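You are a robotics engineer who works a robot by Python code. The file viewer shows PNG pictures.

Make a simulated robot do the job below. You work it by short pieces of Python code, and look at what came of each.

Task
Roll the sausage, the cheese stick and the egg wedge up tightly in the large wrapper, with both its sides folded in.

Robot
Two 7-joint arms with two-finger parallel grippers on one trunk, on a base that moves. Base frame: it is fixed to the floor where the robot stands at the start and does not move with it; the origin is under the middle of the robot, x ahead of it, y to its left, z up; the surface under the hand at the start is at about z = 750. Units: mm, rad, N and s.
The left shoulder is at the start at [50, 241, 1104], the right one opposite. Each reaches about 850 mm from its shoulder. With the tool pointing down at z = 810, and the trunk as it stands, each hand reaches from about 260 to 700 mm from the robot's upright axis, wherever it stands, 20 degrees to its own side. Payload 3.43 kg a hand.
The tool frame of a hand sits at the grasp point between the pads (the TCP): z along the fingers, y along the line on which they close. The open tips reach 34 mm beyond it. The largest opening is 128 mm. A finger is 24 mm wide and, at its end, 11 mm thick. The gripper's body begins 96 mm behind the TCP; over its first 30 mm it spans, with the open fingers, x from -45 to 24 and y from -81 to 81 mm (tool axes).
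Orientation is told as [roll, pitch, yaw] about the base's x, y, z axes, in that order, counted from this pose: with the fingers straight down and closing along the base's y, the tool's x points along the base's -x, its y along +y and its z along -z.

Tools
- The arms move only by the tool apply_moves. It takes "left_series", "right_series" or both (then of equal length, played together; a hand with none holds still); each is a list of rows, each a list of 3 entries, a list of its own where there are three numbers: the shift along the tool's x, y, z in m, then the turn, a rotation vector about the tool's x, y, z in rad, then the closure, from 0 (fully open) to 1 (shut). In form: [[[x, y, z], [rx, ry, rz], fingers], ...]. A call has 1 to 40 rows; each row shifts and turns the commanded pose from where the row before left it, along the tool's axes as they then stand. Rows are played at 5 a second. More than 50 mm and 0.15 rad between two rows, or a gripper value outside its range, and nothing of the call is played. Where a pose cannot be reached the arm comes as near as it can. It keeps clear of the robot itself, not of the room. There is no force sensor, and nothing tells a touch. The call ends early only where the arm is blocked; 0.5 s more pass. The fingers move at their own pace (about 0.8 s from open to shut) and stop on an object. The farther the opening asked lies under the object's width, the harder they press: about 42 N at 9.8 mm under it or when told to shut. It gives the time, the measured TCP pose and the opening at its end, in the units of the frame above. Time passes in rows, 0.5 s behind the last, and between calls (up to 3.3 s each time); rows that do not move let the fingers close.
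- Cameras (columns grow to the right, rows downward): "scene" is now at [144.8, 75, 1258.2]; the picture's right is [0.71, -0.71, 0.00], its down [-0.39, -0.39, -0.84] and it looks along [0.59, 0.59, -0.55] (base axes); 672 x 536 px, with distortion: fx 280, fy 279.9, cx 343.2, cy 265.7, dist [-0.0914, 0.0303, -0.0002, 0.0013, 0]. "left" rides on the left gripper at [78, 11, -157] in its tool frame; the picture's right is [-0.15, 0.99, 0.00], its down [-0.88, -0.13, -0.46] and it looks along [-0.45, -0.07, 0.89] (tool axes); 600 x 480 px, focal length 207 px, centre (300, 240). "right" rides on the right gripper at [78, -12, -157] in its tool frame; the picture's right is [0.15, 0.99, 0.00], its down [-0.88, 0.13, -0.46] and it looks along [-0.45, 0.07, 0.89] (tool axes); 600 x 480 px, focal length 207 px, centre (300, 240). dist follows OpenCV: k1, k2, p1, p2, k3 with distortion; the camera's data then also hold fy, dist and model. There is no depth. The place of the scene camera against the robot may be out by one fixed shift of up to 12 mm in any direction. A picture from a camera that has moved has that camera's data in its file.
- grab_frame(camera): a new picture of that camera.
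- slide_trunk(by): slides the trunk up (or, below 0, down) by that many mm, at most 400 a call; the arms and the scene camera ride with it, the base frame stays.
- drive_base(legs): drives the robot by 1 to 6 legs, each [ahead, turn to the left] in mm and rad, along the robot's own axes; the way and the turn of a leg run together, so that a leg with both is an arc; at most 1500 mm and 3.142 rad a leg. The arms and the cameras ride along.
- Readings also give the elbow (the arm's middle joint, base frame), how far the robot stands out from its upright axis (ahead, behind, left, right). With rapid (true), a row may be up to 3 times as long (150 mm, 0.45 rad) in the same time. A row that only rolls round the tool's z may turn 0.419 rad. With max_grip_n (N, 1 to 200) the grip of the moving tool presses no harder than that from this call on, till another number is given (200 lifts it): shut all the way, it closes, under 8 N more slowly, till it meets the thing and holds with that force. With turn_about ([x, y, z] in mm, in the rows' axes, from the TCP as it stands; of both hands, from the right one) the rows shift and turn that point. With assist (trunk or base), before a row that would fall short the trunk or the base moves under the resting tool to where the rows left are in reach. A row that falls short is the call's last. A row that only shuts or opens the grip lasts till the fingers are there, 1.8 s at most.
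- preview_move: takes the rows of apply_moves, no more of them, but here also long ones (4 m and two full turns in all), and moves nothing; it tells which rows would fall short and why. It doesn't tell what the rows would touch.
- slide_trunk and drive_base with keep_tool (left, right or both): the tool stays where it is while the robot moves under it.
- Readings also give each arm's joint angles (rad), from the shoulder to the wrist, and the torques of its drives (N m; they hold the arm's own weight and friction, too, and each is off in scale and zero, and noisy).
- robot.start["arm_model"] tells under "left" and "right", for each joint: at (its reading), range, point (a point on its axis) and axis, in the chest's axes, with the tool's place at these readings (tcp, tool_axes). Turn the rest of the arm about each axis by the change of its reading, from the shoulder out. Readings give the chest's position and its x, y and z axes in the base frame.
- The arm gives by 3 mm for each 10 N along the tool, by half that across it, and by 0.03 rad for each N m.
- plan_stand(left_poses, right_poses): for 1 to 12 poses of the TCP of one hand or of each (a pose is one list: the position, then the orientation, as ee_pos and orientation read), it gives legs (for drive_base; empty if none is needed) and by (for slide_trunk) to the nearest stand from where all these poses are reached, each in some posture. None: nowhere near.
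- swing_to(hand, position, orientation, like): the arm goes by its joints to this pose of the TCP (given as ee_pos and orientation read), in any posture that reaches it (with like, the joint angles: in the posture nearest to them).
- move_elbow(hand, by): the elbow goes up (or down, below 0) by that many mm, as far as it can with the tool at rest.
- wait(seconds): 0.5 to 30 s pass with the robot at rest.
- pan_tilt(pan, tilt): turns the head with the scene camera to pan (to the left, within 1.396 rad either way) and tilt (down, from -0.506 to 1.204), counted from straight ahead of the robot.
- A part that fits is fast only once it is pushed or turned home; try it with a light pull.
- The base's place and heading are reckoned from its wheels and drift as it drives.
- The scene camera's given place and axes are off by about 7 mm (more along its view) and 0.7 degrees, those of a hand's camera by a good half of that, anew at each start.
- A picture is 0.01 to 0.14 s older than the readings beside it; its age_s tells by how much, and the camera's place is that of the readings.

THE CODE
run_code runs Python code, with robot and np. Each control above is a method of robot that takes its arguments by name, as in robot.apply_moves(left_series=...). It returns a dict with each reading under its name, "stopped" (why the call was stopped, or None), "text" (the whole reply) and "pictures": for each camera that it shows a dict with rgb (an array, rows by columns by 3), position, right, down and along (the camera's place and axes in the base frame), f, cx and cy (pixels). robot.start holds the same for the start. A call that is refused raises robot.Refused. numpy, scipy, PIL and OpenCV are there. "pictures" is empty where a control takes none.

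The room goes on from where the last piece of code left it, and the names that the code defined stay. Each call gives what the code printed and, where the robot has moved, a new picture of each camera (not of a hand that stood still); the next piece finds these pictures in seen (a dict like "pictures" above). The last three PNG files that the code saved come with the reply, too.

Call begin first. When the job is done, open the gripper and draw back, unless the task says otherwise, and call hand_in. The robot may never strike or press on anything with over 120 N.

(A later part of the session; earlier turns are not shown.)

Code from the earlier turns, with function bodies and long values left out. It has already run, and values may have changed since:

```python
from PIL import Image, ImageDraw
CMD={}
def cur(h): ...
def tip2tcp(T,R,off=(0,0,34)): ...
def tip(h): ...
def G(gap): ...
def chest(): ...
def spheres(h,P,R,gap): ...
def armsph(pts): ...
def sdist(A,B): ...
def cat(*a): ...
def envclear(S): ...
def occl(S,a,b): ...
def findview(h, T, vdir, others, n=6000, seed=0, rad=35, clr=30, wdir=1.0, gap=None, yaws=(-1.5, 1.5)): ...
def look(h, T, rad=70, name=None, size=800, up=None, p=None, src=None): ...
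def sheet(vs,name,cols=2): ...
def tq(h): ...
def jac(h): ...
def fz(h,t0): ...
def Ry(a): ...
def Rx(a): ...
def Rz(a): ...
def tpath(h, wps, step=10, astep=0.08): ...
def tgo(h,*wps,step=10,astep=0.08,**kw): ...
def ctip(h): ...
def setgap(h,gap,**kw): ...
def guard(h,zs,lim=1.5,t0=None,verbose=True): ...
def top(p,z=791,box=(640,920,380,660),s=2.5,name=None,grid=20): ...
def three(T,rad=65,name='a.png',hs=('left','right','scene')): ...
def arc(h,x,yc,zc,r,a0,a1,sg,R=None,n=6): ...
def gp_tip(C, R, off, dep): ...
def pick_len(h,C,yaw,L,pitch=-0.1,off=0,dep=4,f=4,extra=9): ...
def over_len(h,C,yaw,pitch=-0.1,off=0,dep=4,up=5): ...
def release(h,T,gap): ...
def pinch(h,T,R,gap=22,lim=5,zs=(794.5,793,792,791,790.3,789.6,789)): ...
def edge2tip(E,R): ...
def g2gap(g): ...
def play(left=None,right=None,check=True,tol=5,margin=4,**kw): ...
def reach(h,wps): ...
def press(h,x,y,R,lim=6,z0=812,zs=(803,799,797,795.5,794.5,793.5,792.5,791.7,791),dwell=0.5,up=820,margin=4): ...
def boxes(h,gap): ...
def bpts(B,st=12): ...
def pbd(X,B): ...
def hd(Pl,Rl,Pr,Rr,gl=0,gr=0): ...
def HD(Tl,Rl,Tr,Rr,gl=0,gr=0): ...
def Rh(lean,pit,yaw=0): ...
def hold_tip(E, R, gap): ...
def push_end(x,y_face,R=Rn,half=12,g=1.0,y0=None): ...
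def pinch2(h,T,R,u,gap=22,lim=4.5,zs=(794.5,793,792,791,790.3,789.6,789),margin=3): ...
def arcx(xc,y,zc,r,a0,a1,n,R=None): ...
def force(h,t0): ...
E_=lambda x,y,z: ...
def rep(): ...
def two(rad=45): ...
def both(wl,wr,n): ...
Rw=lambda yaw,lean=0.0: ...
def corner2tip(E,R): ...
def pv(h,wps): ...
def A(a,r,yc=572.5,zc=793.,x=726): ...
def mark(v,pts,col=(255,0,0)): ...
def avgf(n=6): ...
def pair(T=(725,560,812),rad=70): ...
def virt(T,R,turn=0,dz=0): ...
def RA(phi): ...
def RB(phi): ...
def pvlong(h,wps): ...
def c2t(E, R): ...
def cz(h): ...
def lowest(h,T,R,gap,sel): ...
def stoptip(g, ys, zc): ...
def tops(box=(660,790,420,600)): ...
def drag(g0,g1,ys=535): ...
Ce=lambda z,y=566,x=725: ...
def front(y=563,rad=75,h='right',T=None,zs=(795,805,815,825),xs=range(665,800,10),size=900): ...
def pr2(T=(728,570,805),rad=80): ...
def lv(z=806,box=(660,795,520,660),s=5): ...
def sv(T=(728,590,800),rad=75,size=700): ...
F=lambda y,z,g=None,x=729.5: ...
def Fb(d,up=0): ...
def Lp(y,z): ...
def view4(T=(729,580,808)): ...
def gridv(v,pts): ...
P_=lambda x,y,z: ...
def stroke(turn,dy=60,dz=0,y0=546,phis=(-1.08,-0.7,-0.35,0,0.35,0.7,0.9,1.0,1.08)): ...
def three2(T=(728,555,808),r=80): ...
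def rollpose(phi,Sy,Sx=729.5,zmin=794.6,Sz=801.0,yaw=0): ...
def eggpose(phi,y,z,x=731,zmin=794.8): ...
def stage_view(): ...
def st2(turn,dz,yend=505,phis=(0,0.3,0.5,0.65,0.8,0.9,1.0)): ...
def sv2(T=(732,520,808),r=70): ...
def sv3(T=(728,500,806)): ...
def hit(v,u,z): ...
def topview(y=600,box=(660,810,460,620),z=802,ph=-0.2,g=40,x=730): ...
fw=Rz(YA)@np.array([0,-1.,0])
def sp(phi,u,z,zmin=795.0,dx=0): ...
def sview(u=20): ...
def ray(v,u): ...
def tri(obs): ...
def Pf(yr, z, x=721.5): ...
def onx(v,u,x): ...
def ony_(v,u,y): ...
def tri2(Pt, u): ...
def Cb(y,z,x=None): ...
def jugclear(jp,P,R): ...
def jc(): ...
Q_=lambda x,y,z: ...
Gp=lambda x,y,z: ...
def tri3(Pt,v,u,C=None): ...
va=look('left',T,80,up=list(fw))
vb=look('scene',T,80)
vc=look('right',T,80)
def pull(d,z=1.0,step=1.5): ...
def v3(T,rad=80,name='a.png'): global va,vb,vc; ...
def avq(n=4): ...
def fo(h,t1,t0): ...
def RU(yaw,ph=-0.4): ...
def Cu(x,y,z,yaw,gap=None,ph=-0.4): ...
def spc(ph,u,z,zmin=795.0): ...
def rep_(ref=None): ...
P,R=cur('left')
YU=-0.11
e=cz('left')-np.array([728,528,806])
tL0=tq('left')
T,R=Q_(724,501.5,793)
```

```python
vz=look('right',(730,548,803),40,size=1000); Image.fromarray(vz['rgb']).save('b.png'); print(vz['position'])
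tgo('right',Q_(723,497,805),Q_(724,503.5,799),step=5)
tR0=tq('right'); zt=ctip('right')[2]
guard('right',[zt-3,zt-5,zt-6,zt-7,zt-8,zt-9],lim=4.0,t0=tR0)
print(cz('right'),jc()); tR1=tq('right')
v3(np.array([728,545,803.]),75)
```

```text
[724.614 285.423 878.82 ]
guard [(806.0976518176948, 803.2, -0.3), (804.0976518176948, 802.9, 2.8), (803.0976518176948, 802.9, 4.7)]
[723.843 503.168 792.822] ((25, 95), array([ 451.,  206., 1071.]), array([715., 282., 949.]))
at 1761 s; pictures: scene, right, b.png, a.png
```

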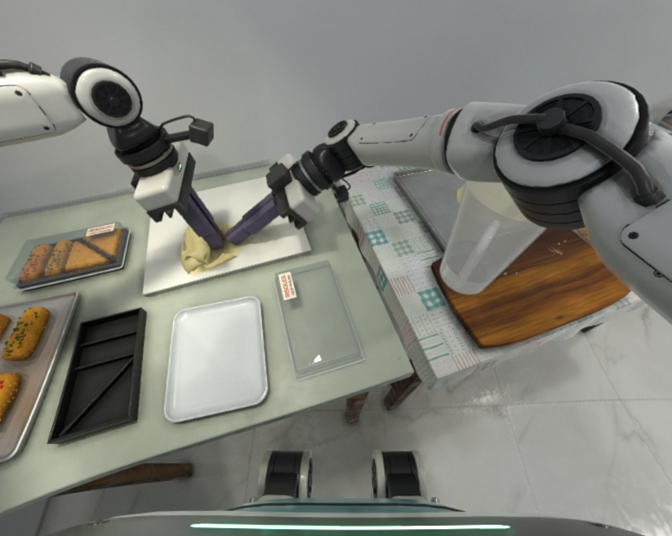

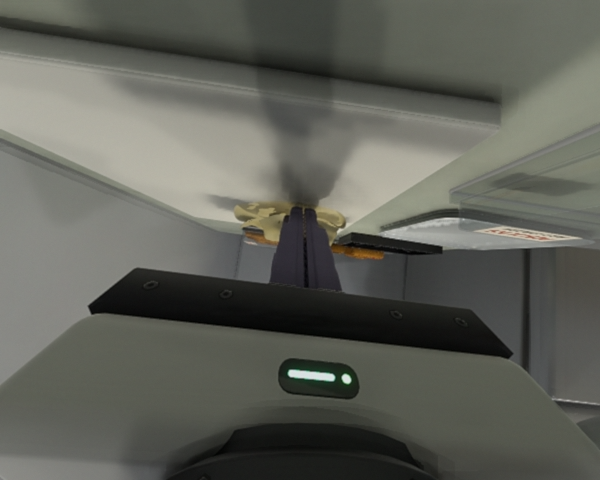

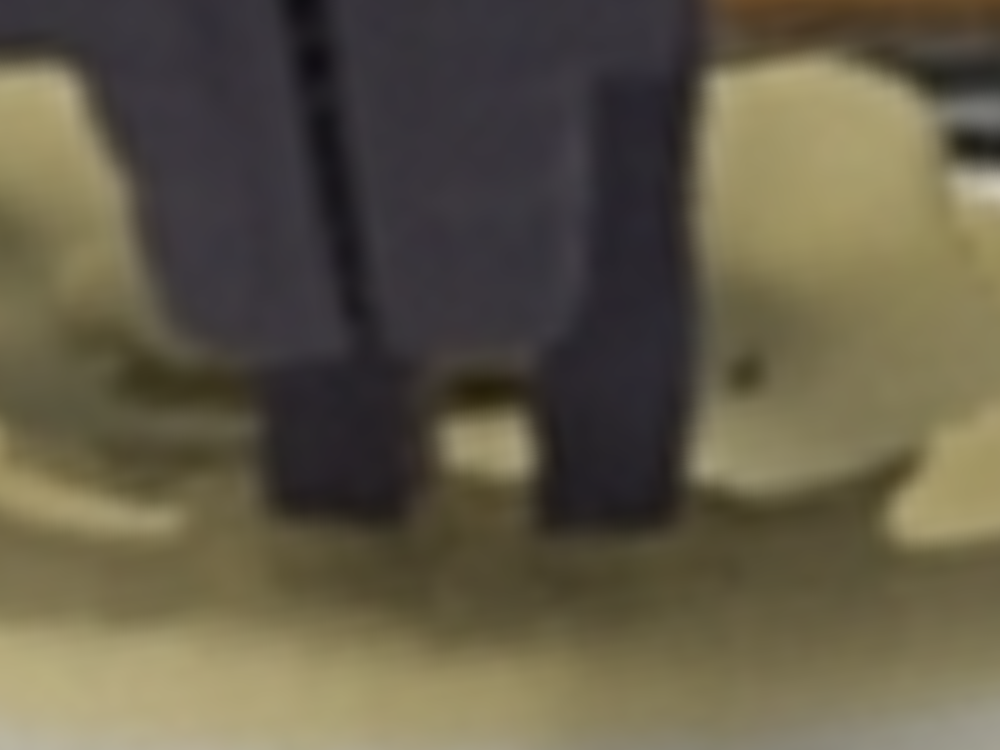

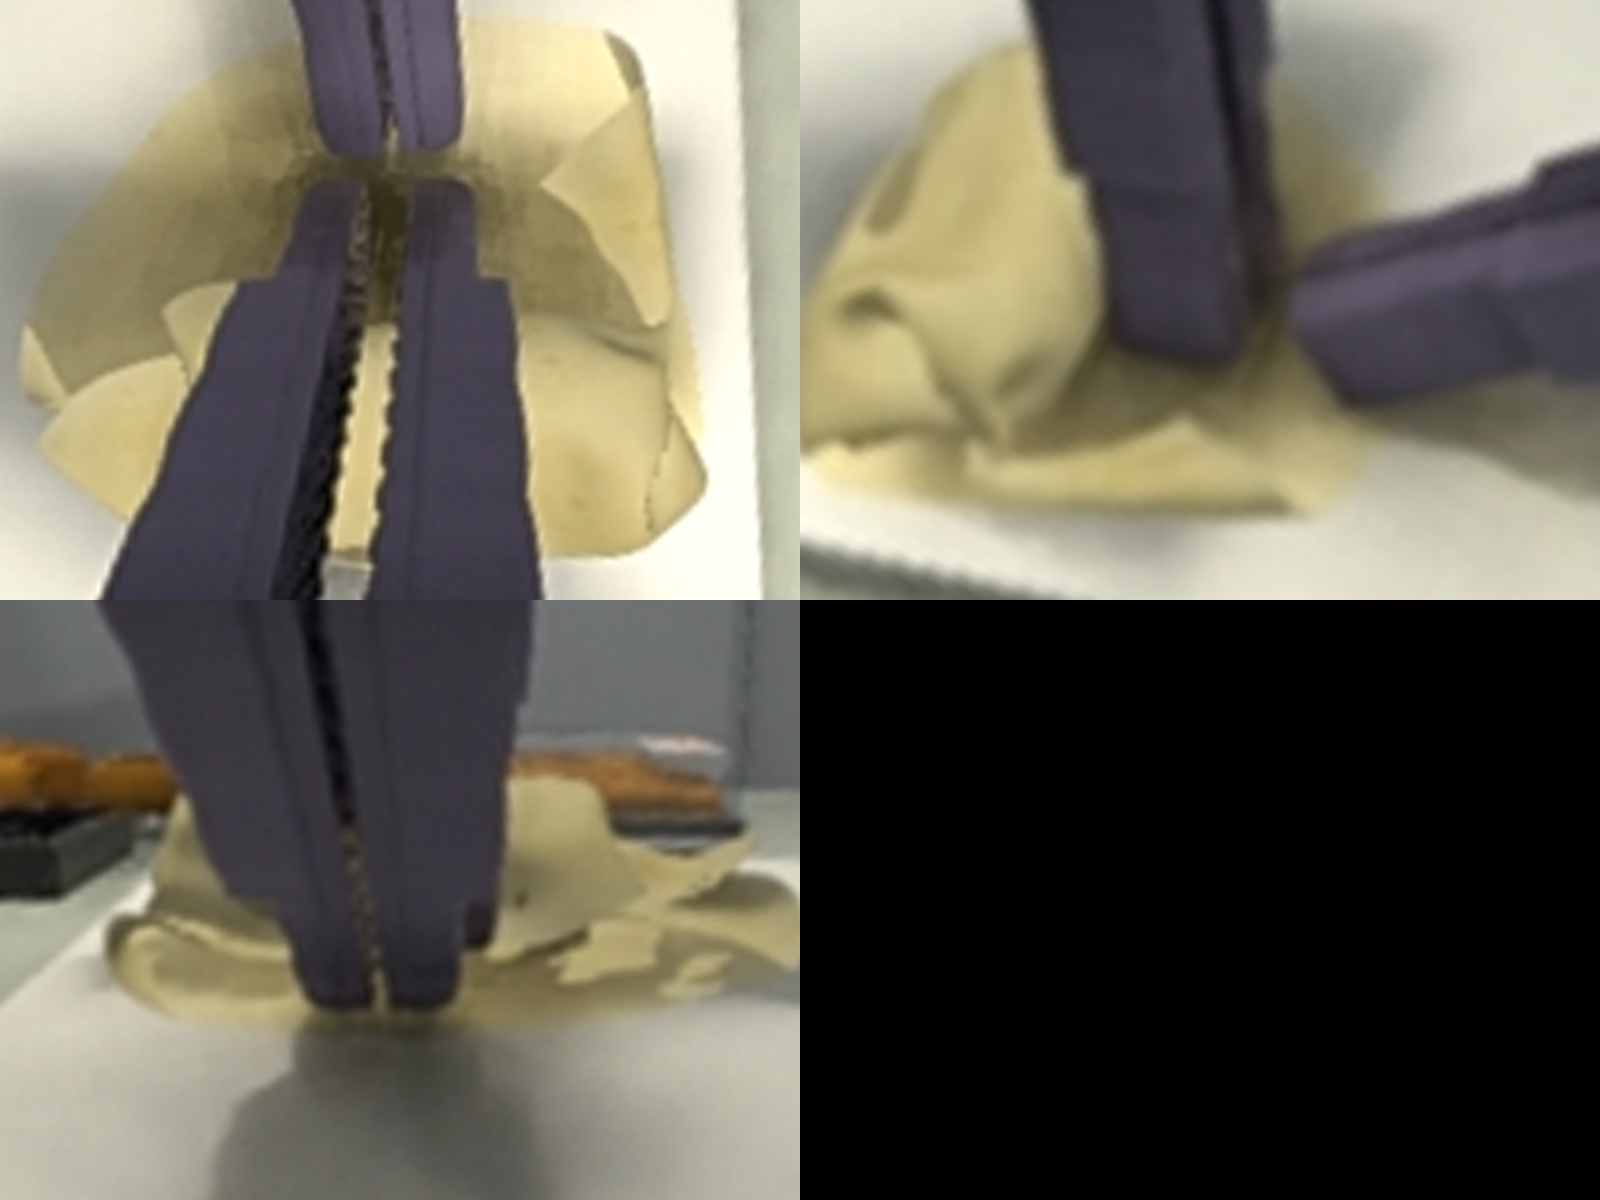

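```python
l0,r0=avq(3)
for y in (556,566):
    tgo('left',Cu(729+0.11*(y-546),y,796.3,YU,None,-0.15),step=2,check=False); l,r=avq(3); print(y,cz('left'),fo('right',r,r0))
v3(np.array([730,570,803.]),75)
```

```text
556 [730.592 554.9   796.676] [-0.09 -0.23  0.18]
566 [732.079 565.801 795.076] [-0.54 -0.8   0.7 ]
at 1769 s; pictures: scene, left, a.png
```

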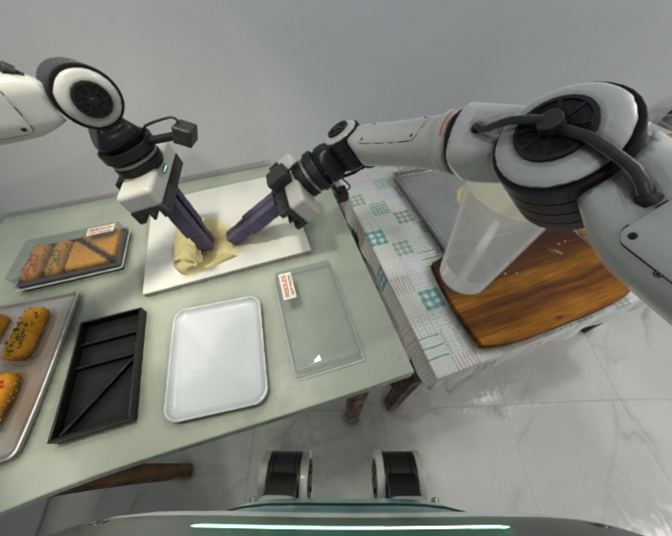

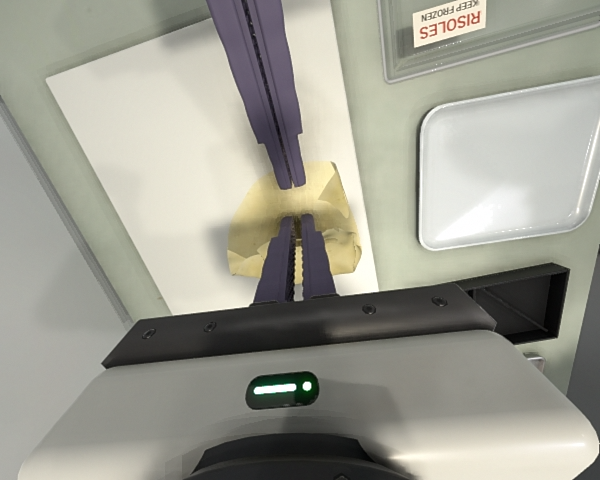

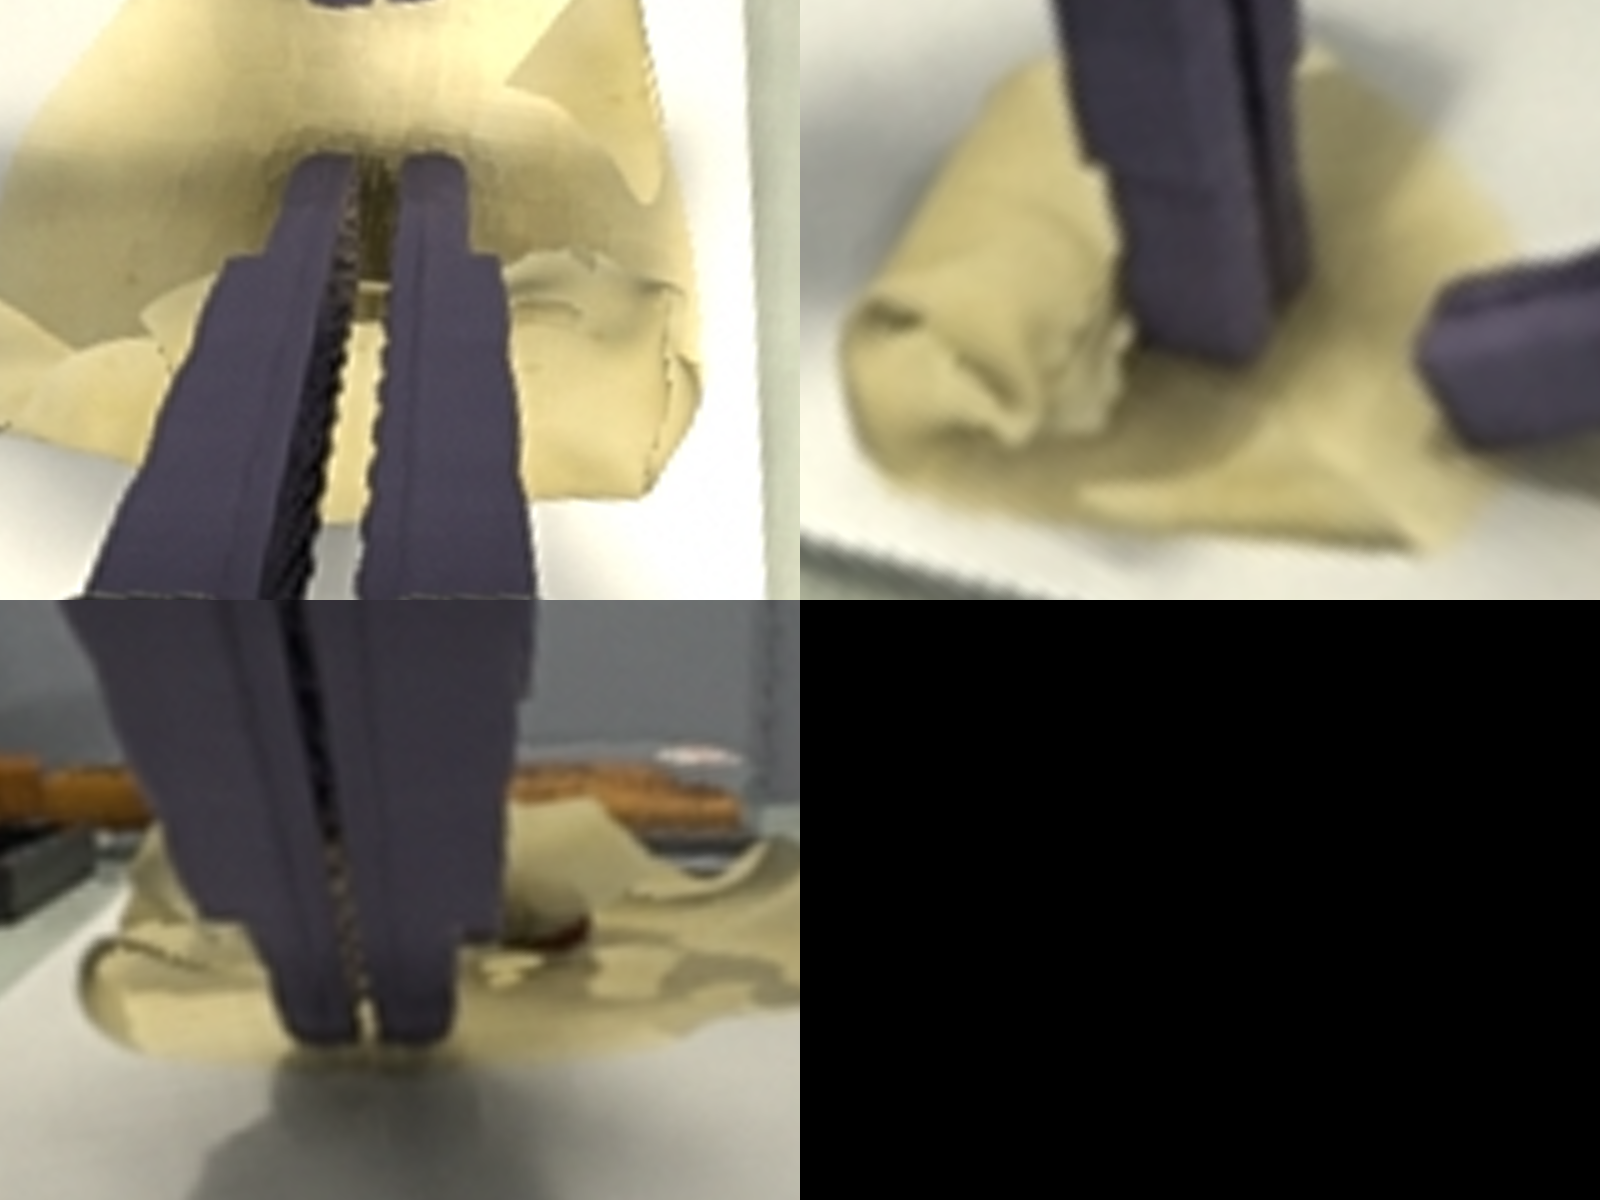

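```python
v1=look('scene',(725,585,806),50,size=800); v2=look('right',(735,575,805),60,size=800); v3_=look('left',(730,585,806),75,up=list(fw))
sheet([v1,v2,v3_],'a.png')
print('rear edge',[hit(va,u,806) for u in [(340,520),(600,497),(100,455)]])
print('red',ony_(vc,(560,338),568),ony_(vc,(588,325),568))
print('top',ony_(vc,(560,200),585))
```

```text
rear edge [array([747.5, 613.1, 806. ]), array([696.3, 613.8, 806. ]), array([792.2, 593.7, 806. ])]
red [759.9 568.  796.1] [765.1 568.  798.6]
top [761.4 585.  820.3]
at 1769 s; pictures: a.png
```

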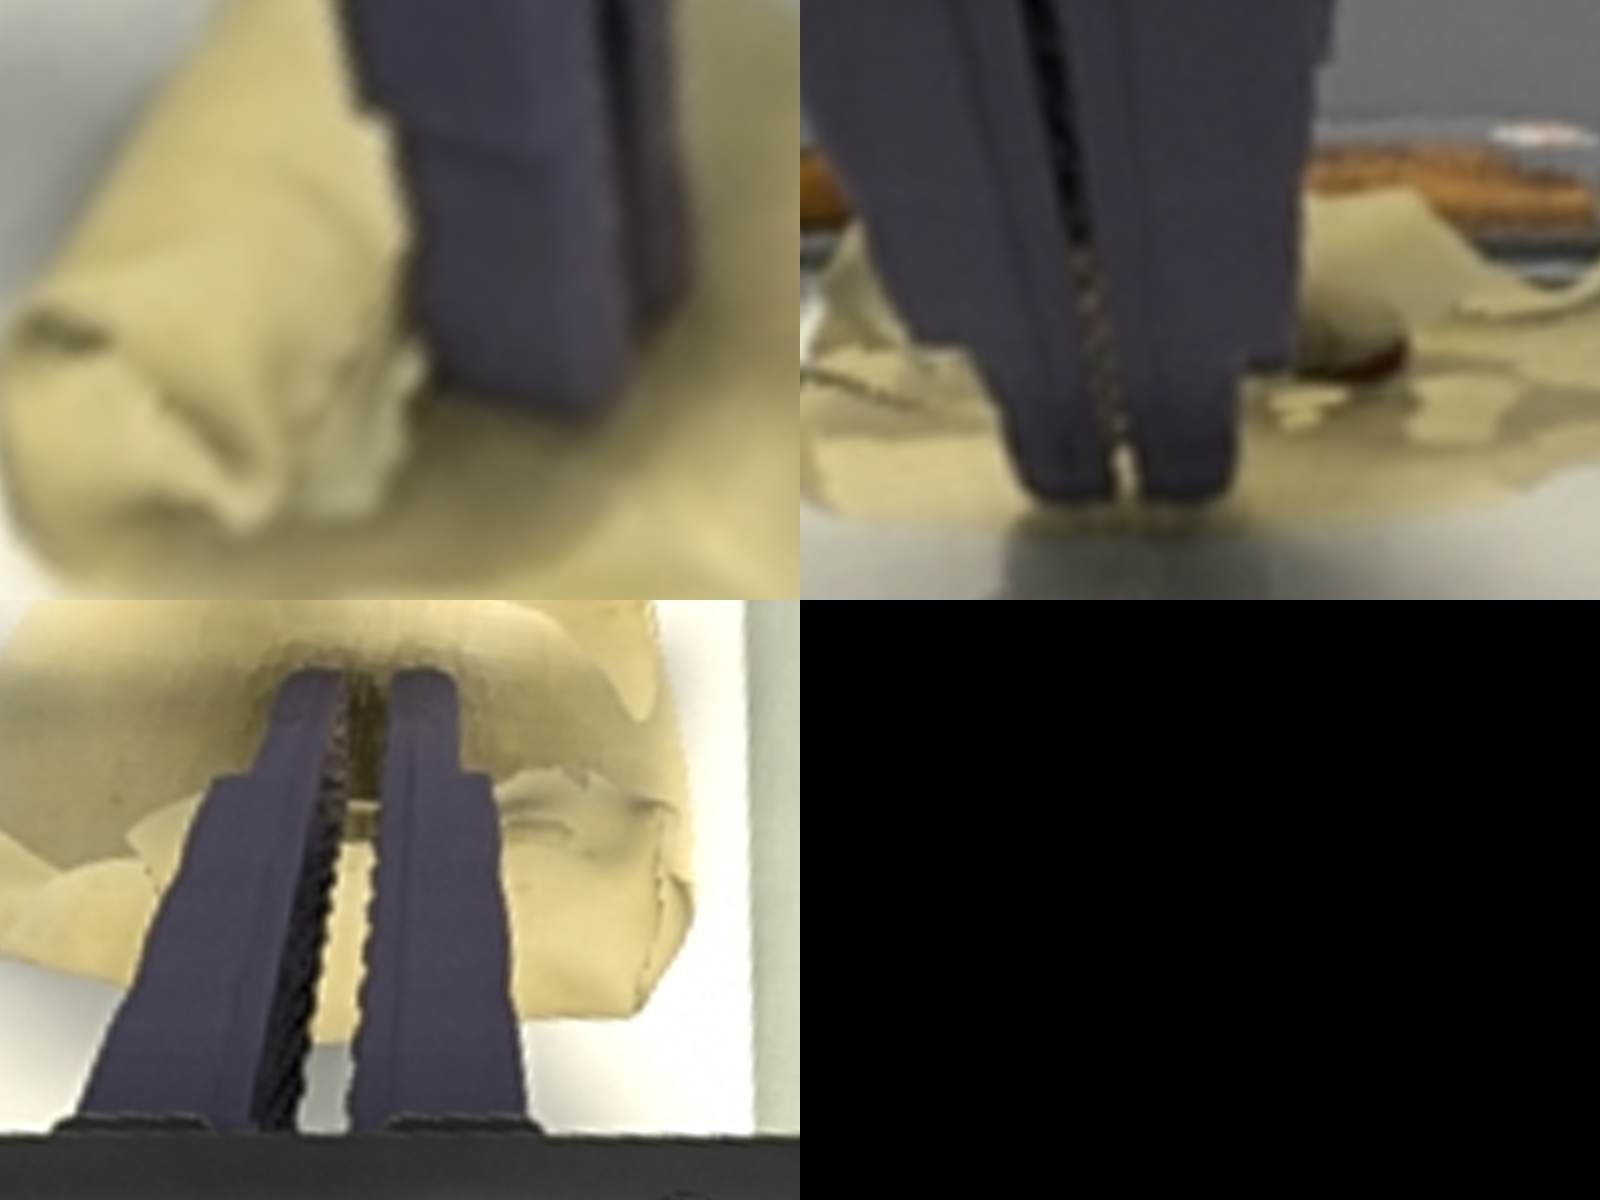

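```python
tgo('left',Cu(730.5,556,798,YU,None,-0.15),Cu(730,552,812,YU,None,-0.15),Cu(731,560,845,YU,None,-0.15),step=4,check=False)
CMD.pop('left')
pl=topview(645,(650,820,485,635),805)
Image.fromarray(look('right',(735,570,803),75,size=1000)['rgb']).save('c.png')
```

```text
[ 720.041  602.517 1058.32 ]
at 1775 s; pictures: scene, left, b.png, a.png, c.png
```

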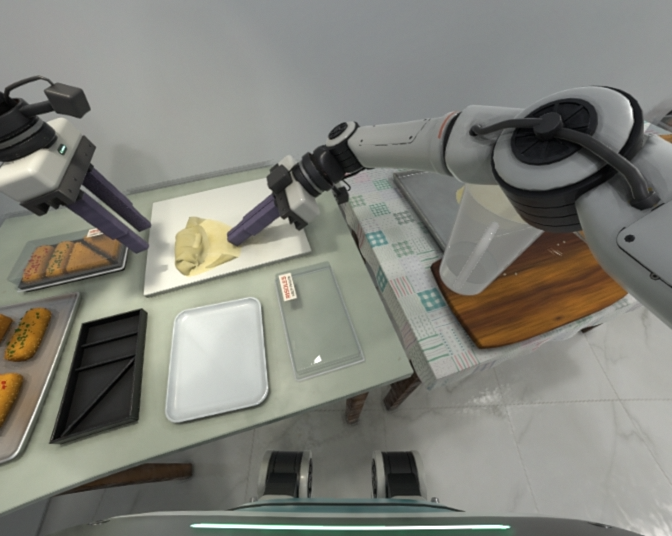

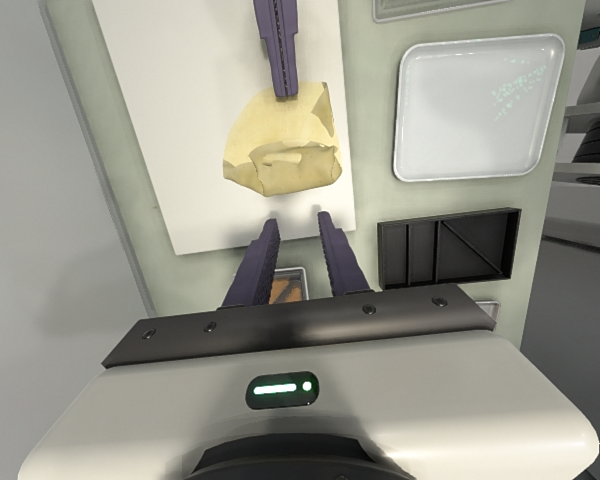

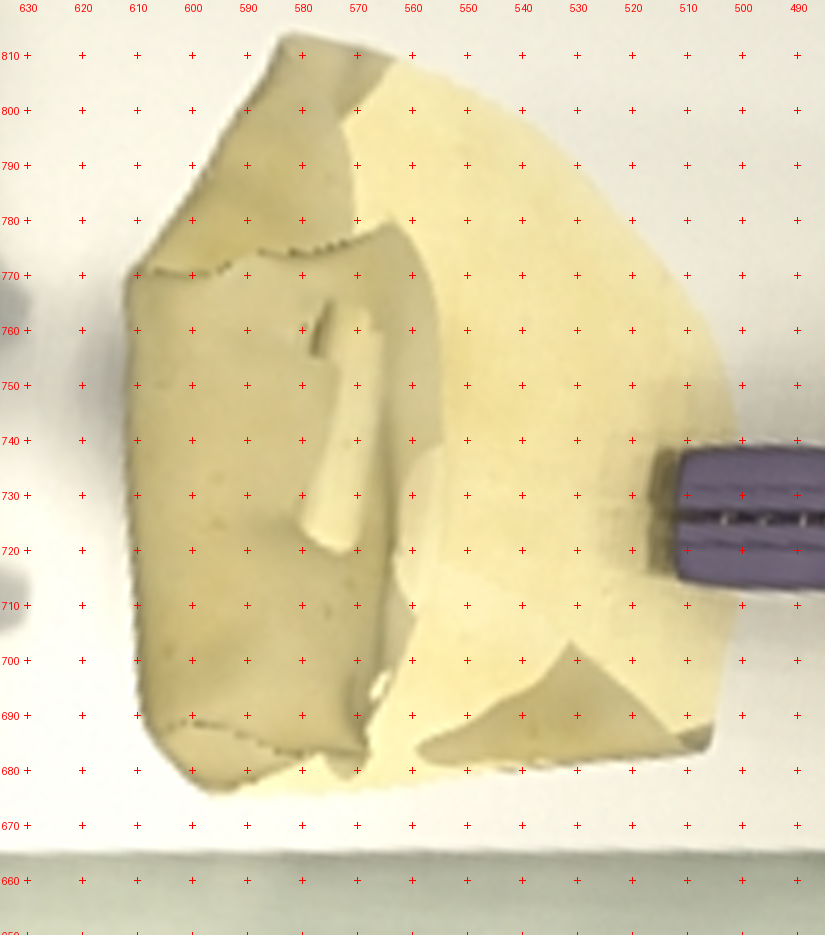

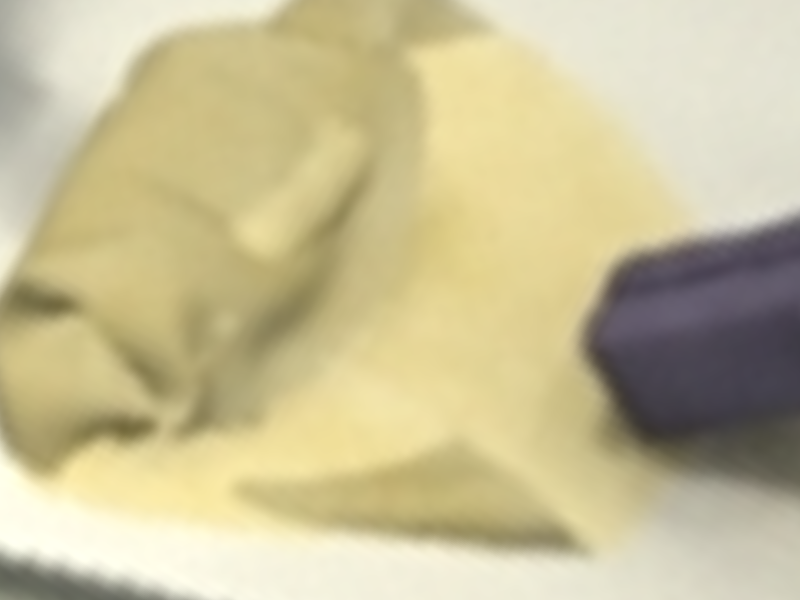

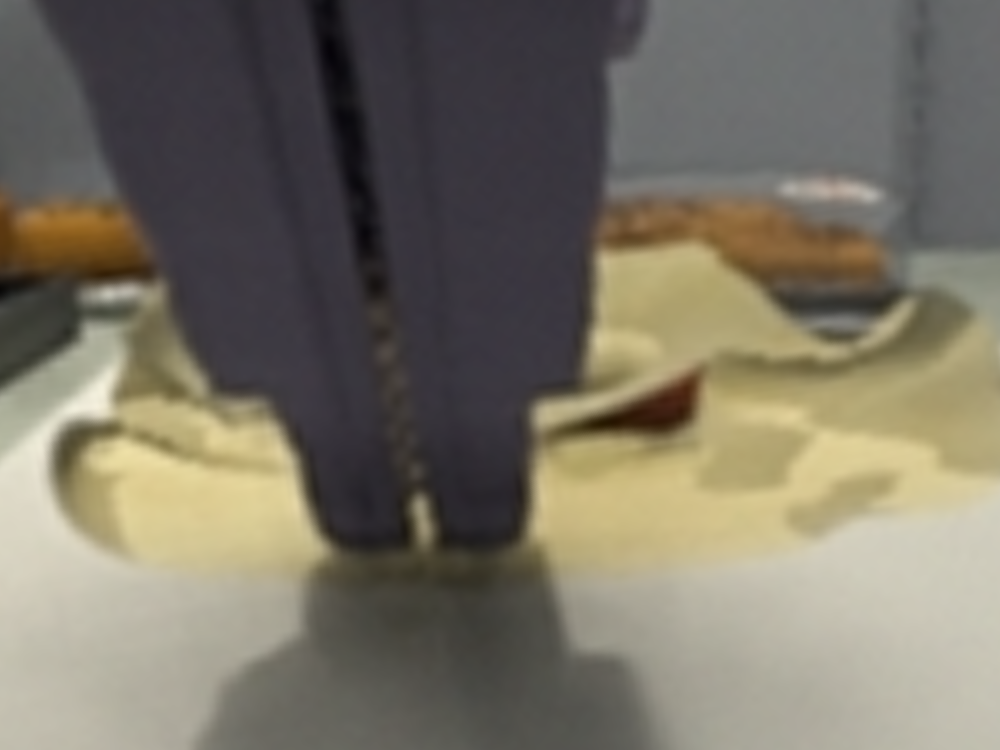

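```python
print(pvlong('left',[([850,620,860],Rz(-0.3)@RB(0.2)),([870,640,850],Rz(0.5)@RB(0.3))]))
print(pvlong('left',[([800,600,850],Rz(0.8)@RB(0.0)),([800,590,845],Rz(1.3)@RB(0.3))]))
```

```text
left hand would fall short: row 2 (row 2: joint 4 at its end (1 is at the shoulder); short by 4.0 mm and 0.087 rad; no clear posture reaches the last pose from here; it does with the base 100.0 mm ahead and 0.0 to the left; it does with the tool turned by [-0.07, -0.244, -0.052] rad about the base axes; with assist the robot looks for a place from which the rows are in reach)
left hand would fall short: row 2 (row 2: joint 3, 7 at its end (1 is at the shoulder); short by 19.0 mm and 0.593 rad; another posture of the arm reaches the last pose; with assist the robot looks for a place from which the rows are in reach)
at 1775 s; pictures: scene
```

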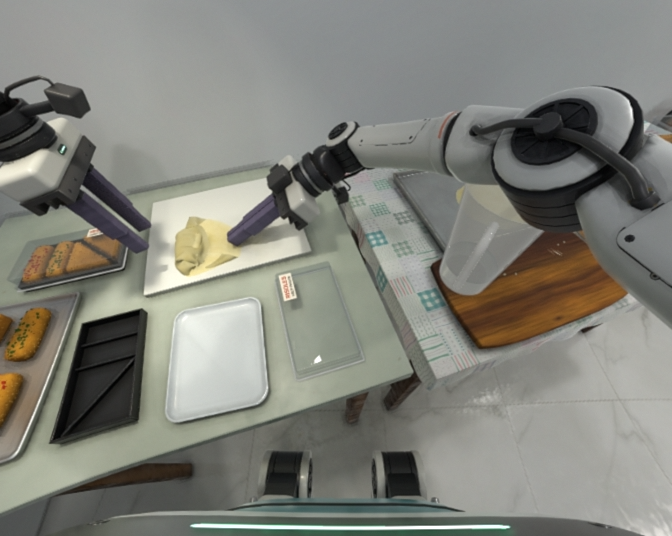

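```python
w1=[([800,640,850],Rz(-0.1)@RB(0.0),G(100)),([845,615,835],Rz(0.0)@RB(0.3),G(100))]
print(pv('left',w1))
tgo('left',*w1,step=15)
TF=np.array([785,580,803.])
vA_=look('left',TF,55,size=800); print(vA_['position'])
w2=[([850,580,850],Rz(-0.2)@RB(-0.4),G(126)),([850,545,835],Rz(-0.3)@RB(-0.95),G(126))]
print(pv('left',w2))
tgo('left',*w2,step=15)
vB_=look('left',TF,55,size=800); print(vB_['position'])
sheet([vA_,vB_,look('scene',TF,55),look('right',TF,55)],'a.png')
```

```text
every row is in reach
[834.747 477.4   996.232]
left hand would fall short: row 10 (row 10: joint 4 at its end (1 is at the shoulder); short by 8.0 mm and 0.122 rad; no clear posture reaches the last pose from here; it does with the base 100.0 mm ahead and 0.0 to the left; it does with the tool turned by [-0.087, -0.297, 0.419] rad about the base axes; with assist the robot l
Traceback (most recent call last):
  File "code347", line 8, in <module>
    tgo('left',*w2,step=15)
    ~~~^^^^^^^^^^^^^^^^^^^^
  File "code30", line 14, in tgo
    def tgo(h,*wps,step=10,astep=0.08,**kw): return play(**{h:tpath(h,wps,step,astep)},**kw)
                                                    ~~~~^^^^^^^^^^^^^^^^^^^^^^^^^^^^^^^^^^^^
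  File "code108", line 15, in play
    return _play0(left=left,right=right,check=check,tol=tol,**kw)
  File "code22", line 18, in play
    raise RuntimeError('preview: '+pv['text'])
RuntimeError: preview: left hand would fall short: row 17 (row 17: the arm is stretched; short by 5.0 mm and 0.07 rad; no clear posture reaches the last pose from here; it does with the base 100.0 mm ahead and 0.0 to the left; it does with the tool turned by [-0.087, -0.297, 0.419] rad about the base axes; with assist the robot looks for a place from which the rows are in reach)
at 1777 s; pictures: scene, left
```

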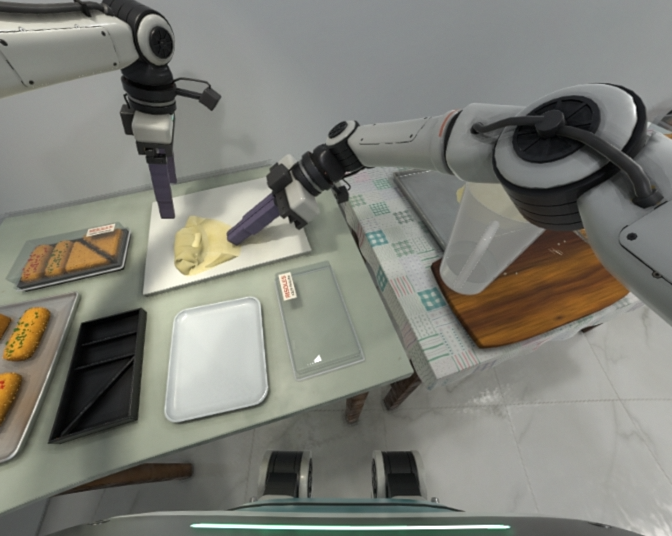

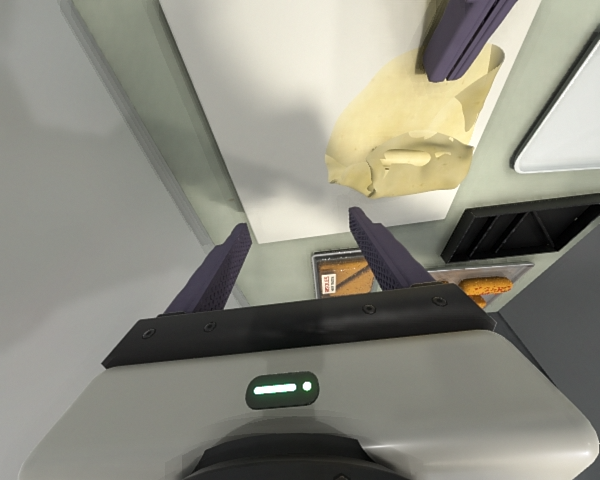

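```python
w2=[([825,590,850],Rz(-0.1)@RB(-0.4),G(126)),([812,555,838],Rz(-0.15)@RB(-0.95),G(126))]
print(pv('left',w2))
tgo('left',*w2,step=15)
vB_=look('left',TF,55,size=800); print(vB_['position'])
sheet([vA_,vB_,look('scene',TF,55),look('right',TF,55)],'a.png')
```

```text
every row is in reach
[ 817.55   665.349 1018.512]
at 1781 s; pictures: scene, left, a.png
```

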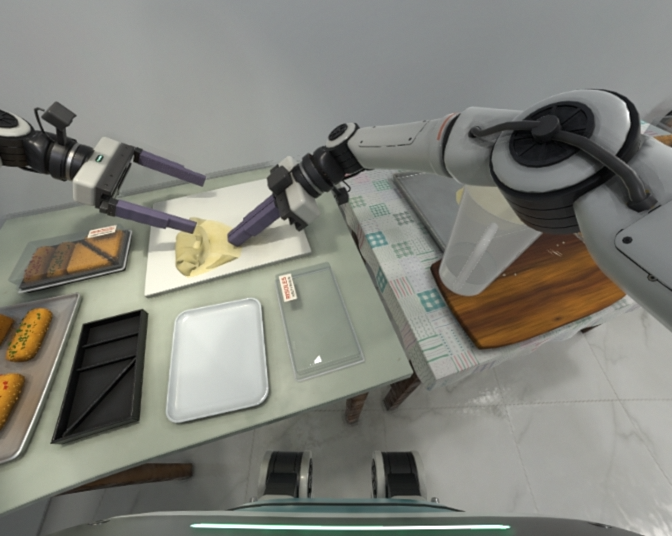

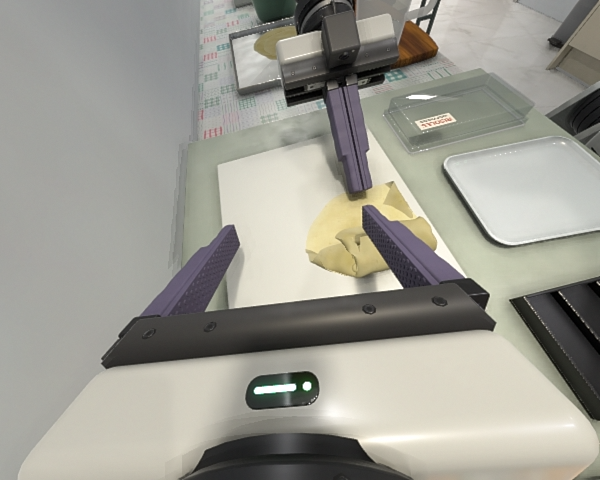

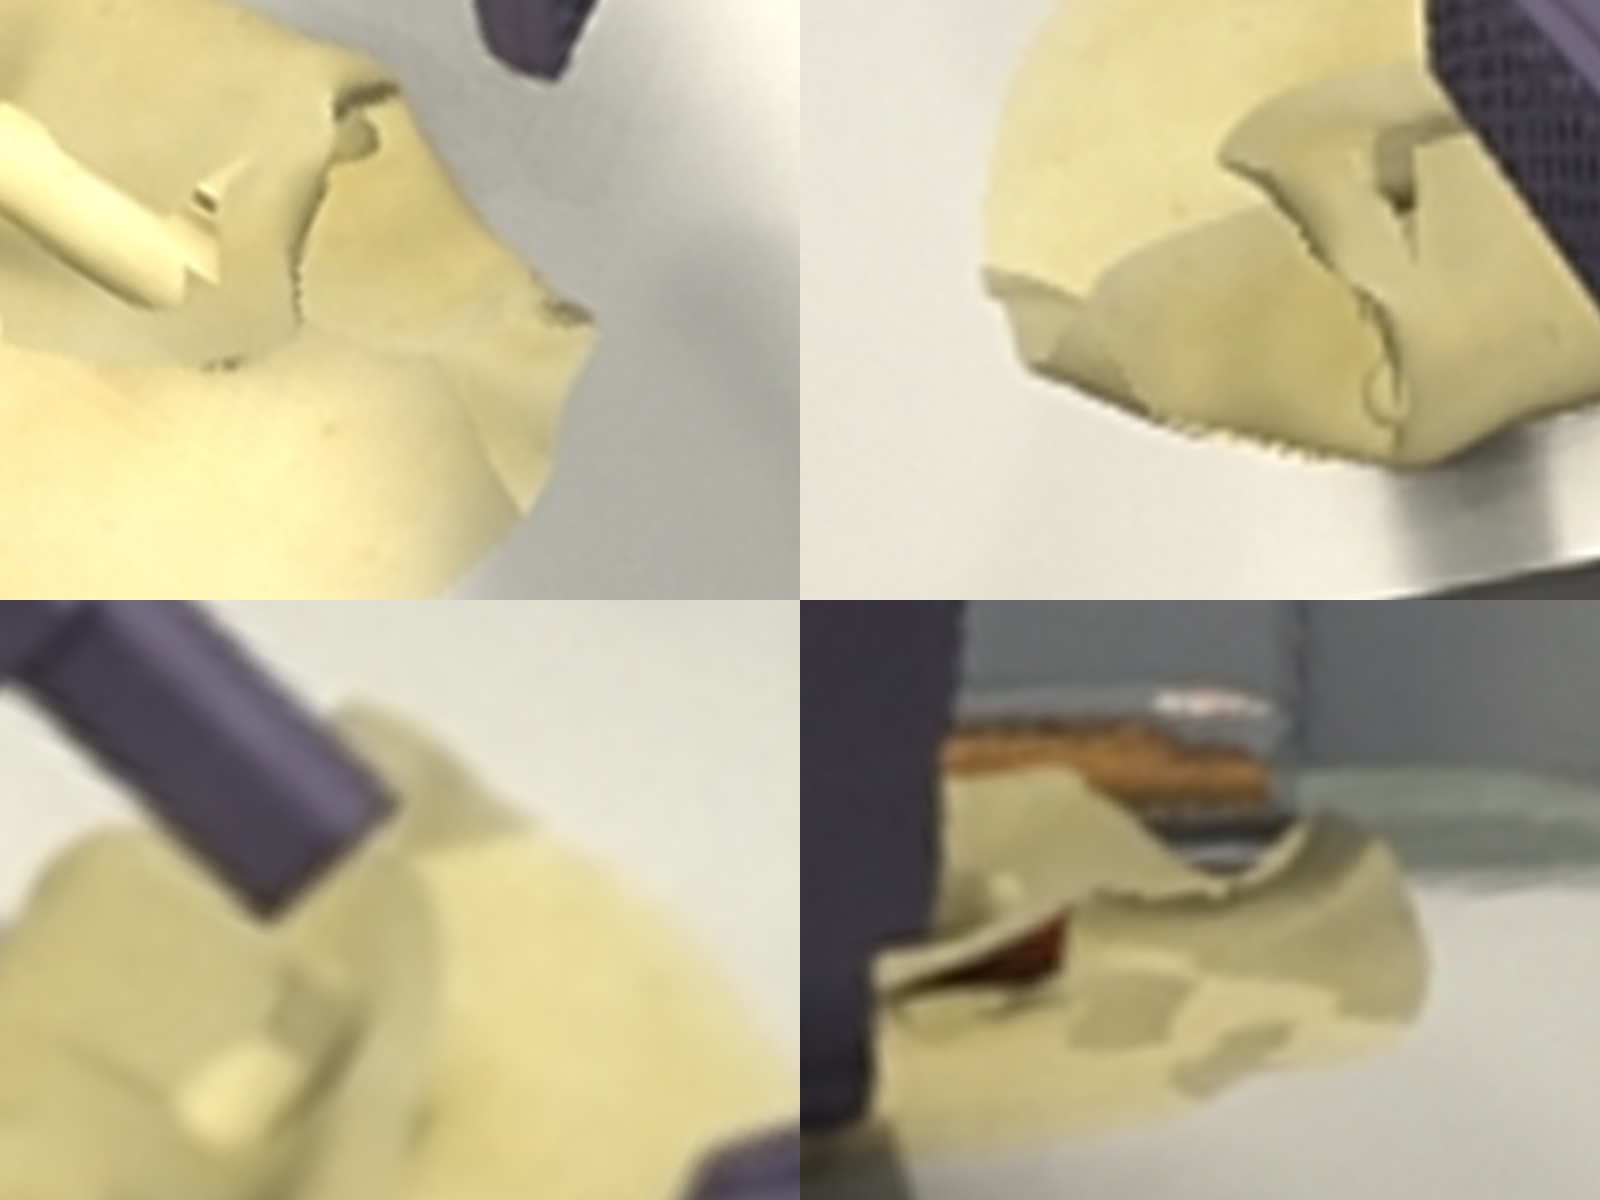

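```python
Rs_=Rz(-0.05)@RB(0)
Es=lambda x,z,y=571:([x+11,y,z],Rs_)
w=[([825,575,850],Rz(-0.1)@RB(-0.4),1.0),([836,571,830],Rs_,1.0),Es(825,799)]
print(pv('left',w))
tgo('left',*w,step=10,max_grip_n=200); print(tip('left'))
def v2f(T=None,rad=65,name='a.png'):
    global va,vb,vc
    T=np.array([775,570,806.]) if T is None else np.array(T,float)
    va=look('left',T,rad,up=list(fw)); vb=look('scene',T,rad); vc=look('right',T,rad); sheet([va,vb,vc],name)
tgo('left',Es(812,800),Es(803,803),step=2,check=False); print(tip('left'))
v2f()
```

```text
every row is in reach
[837.138 570.566 798.6  ]
[814.637 570.666 799.9  ]
at 1788 s; pictures: scene, left, a.png
```

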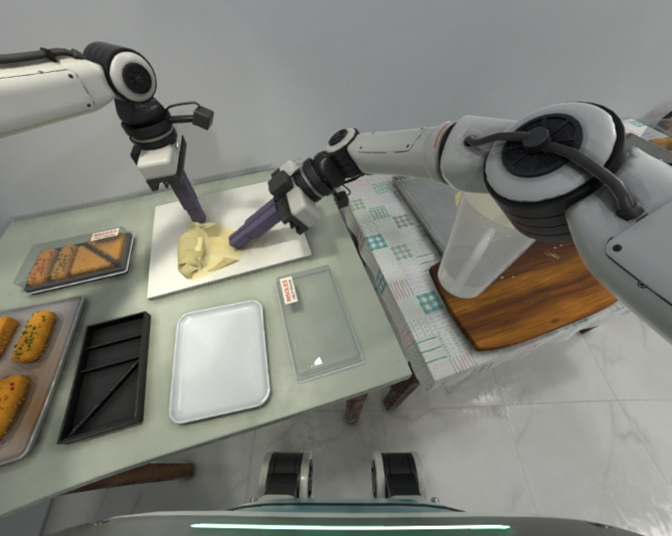

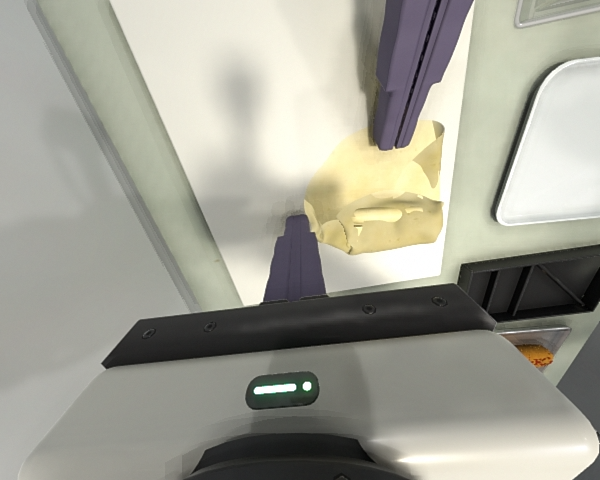

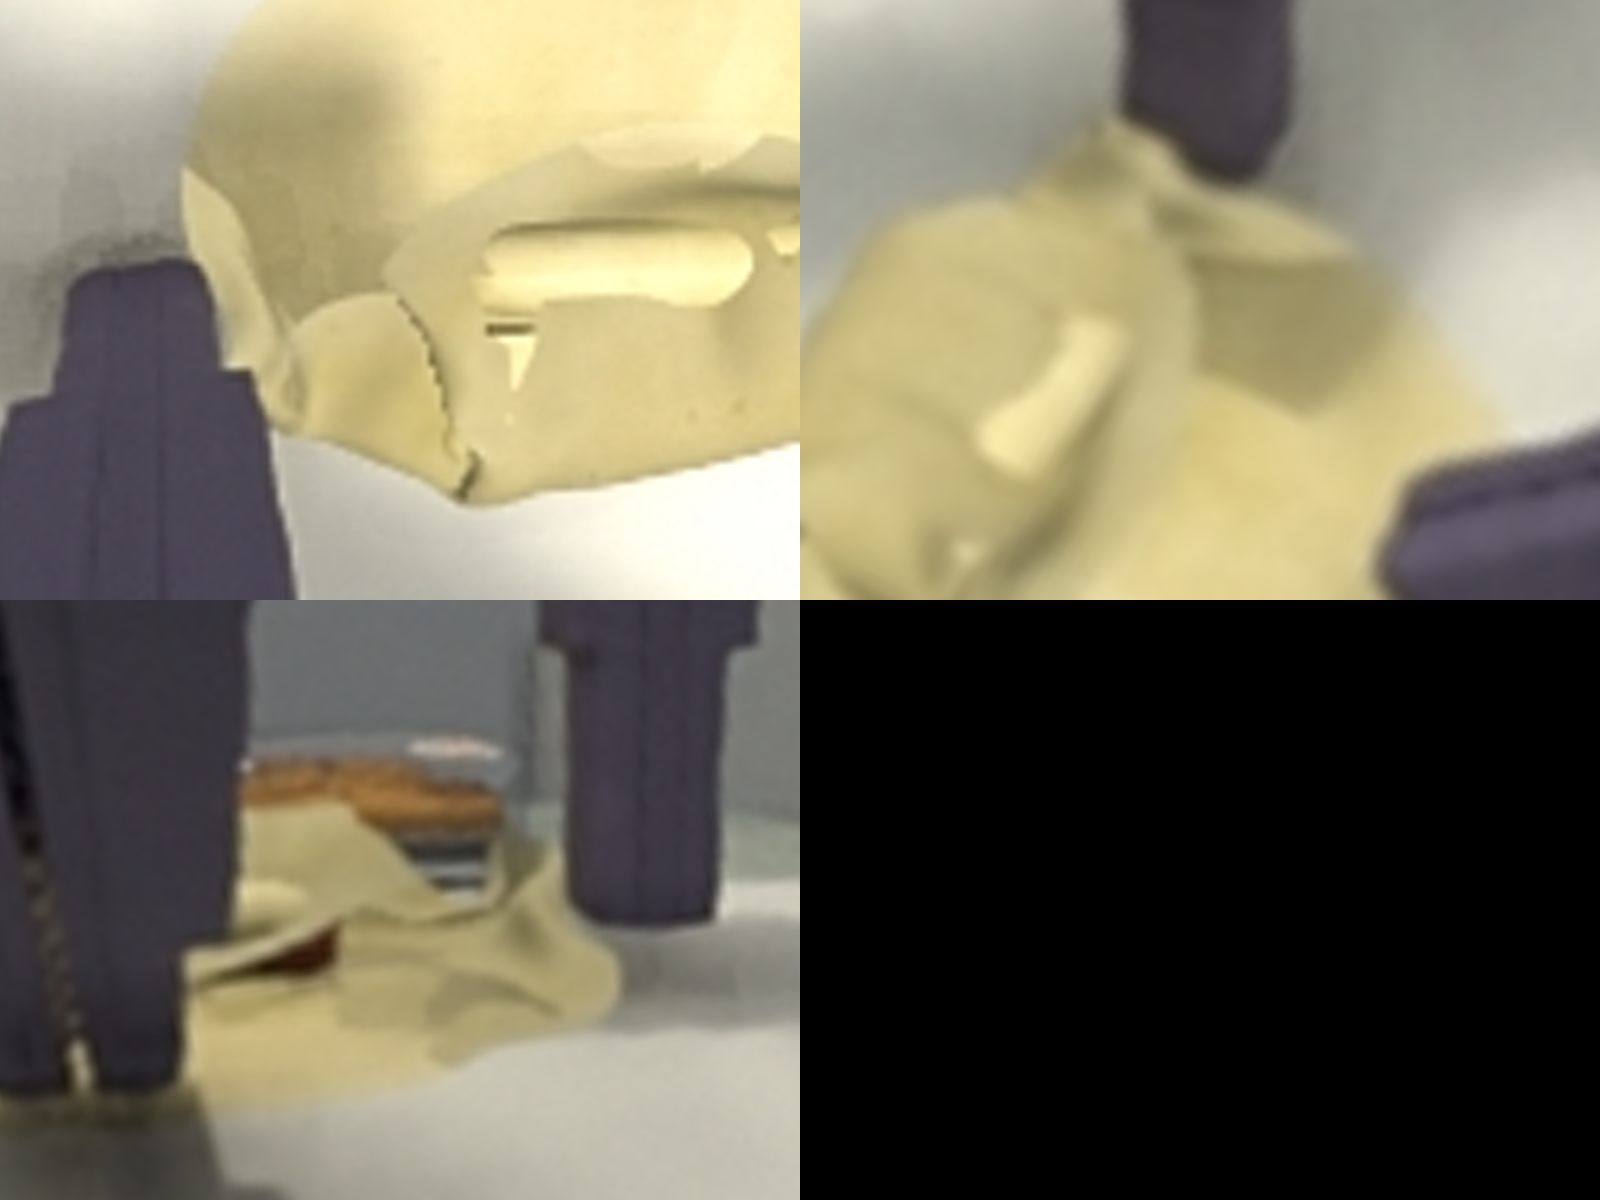

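```python
tgo('left',Es(792,808,568),Es(781,813,565),step=2,check=False); print(tip('left'))
v2f()
```

```text
[795.638 564.466 811.3  ]
at 1791 s; pictures: scene, left, a.png
```

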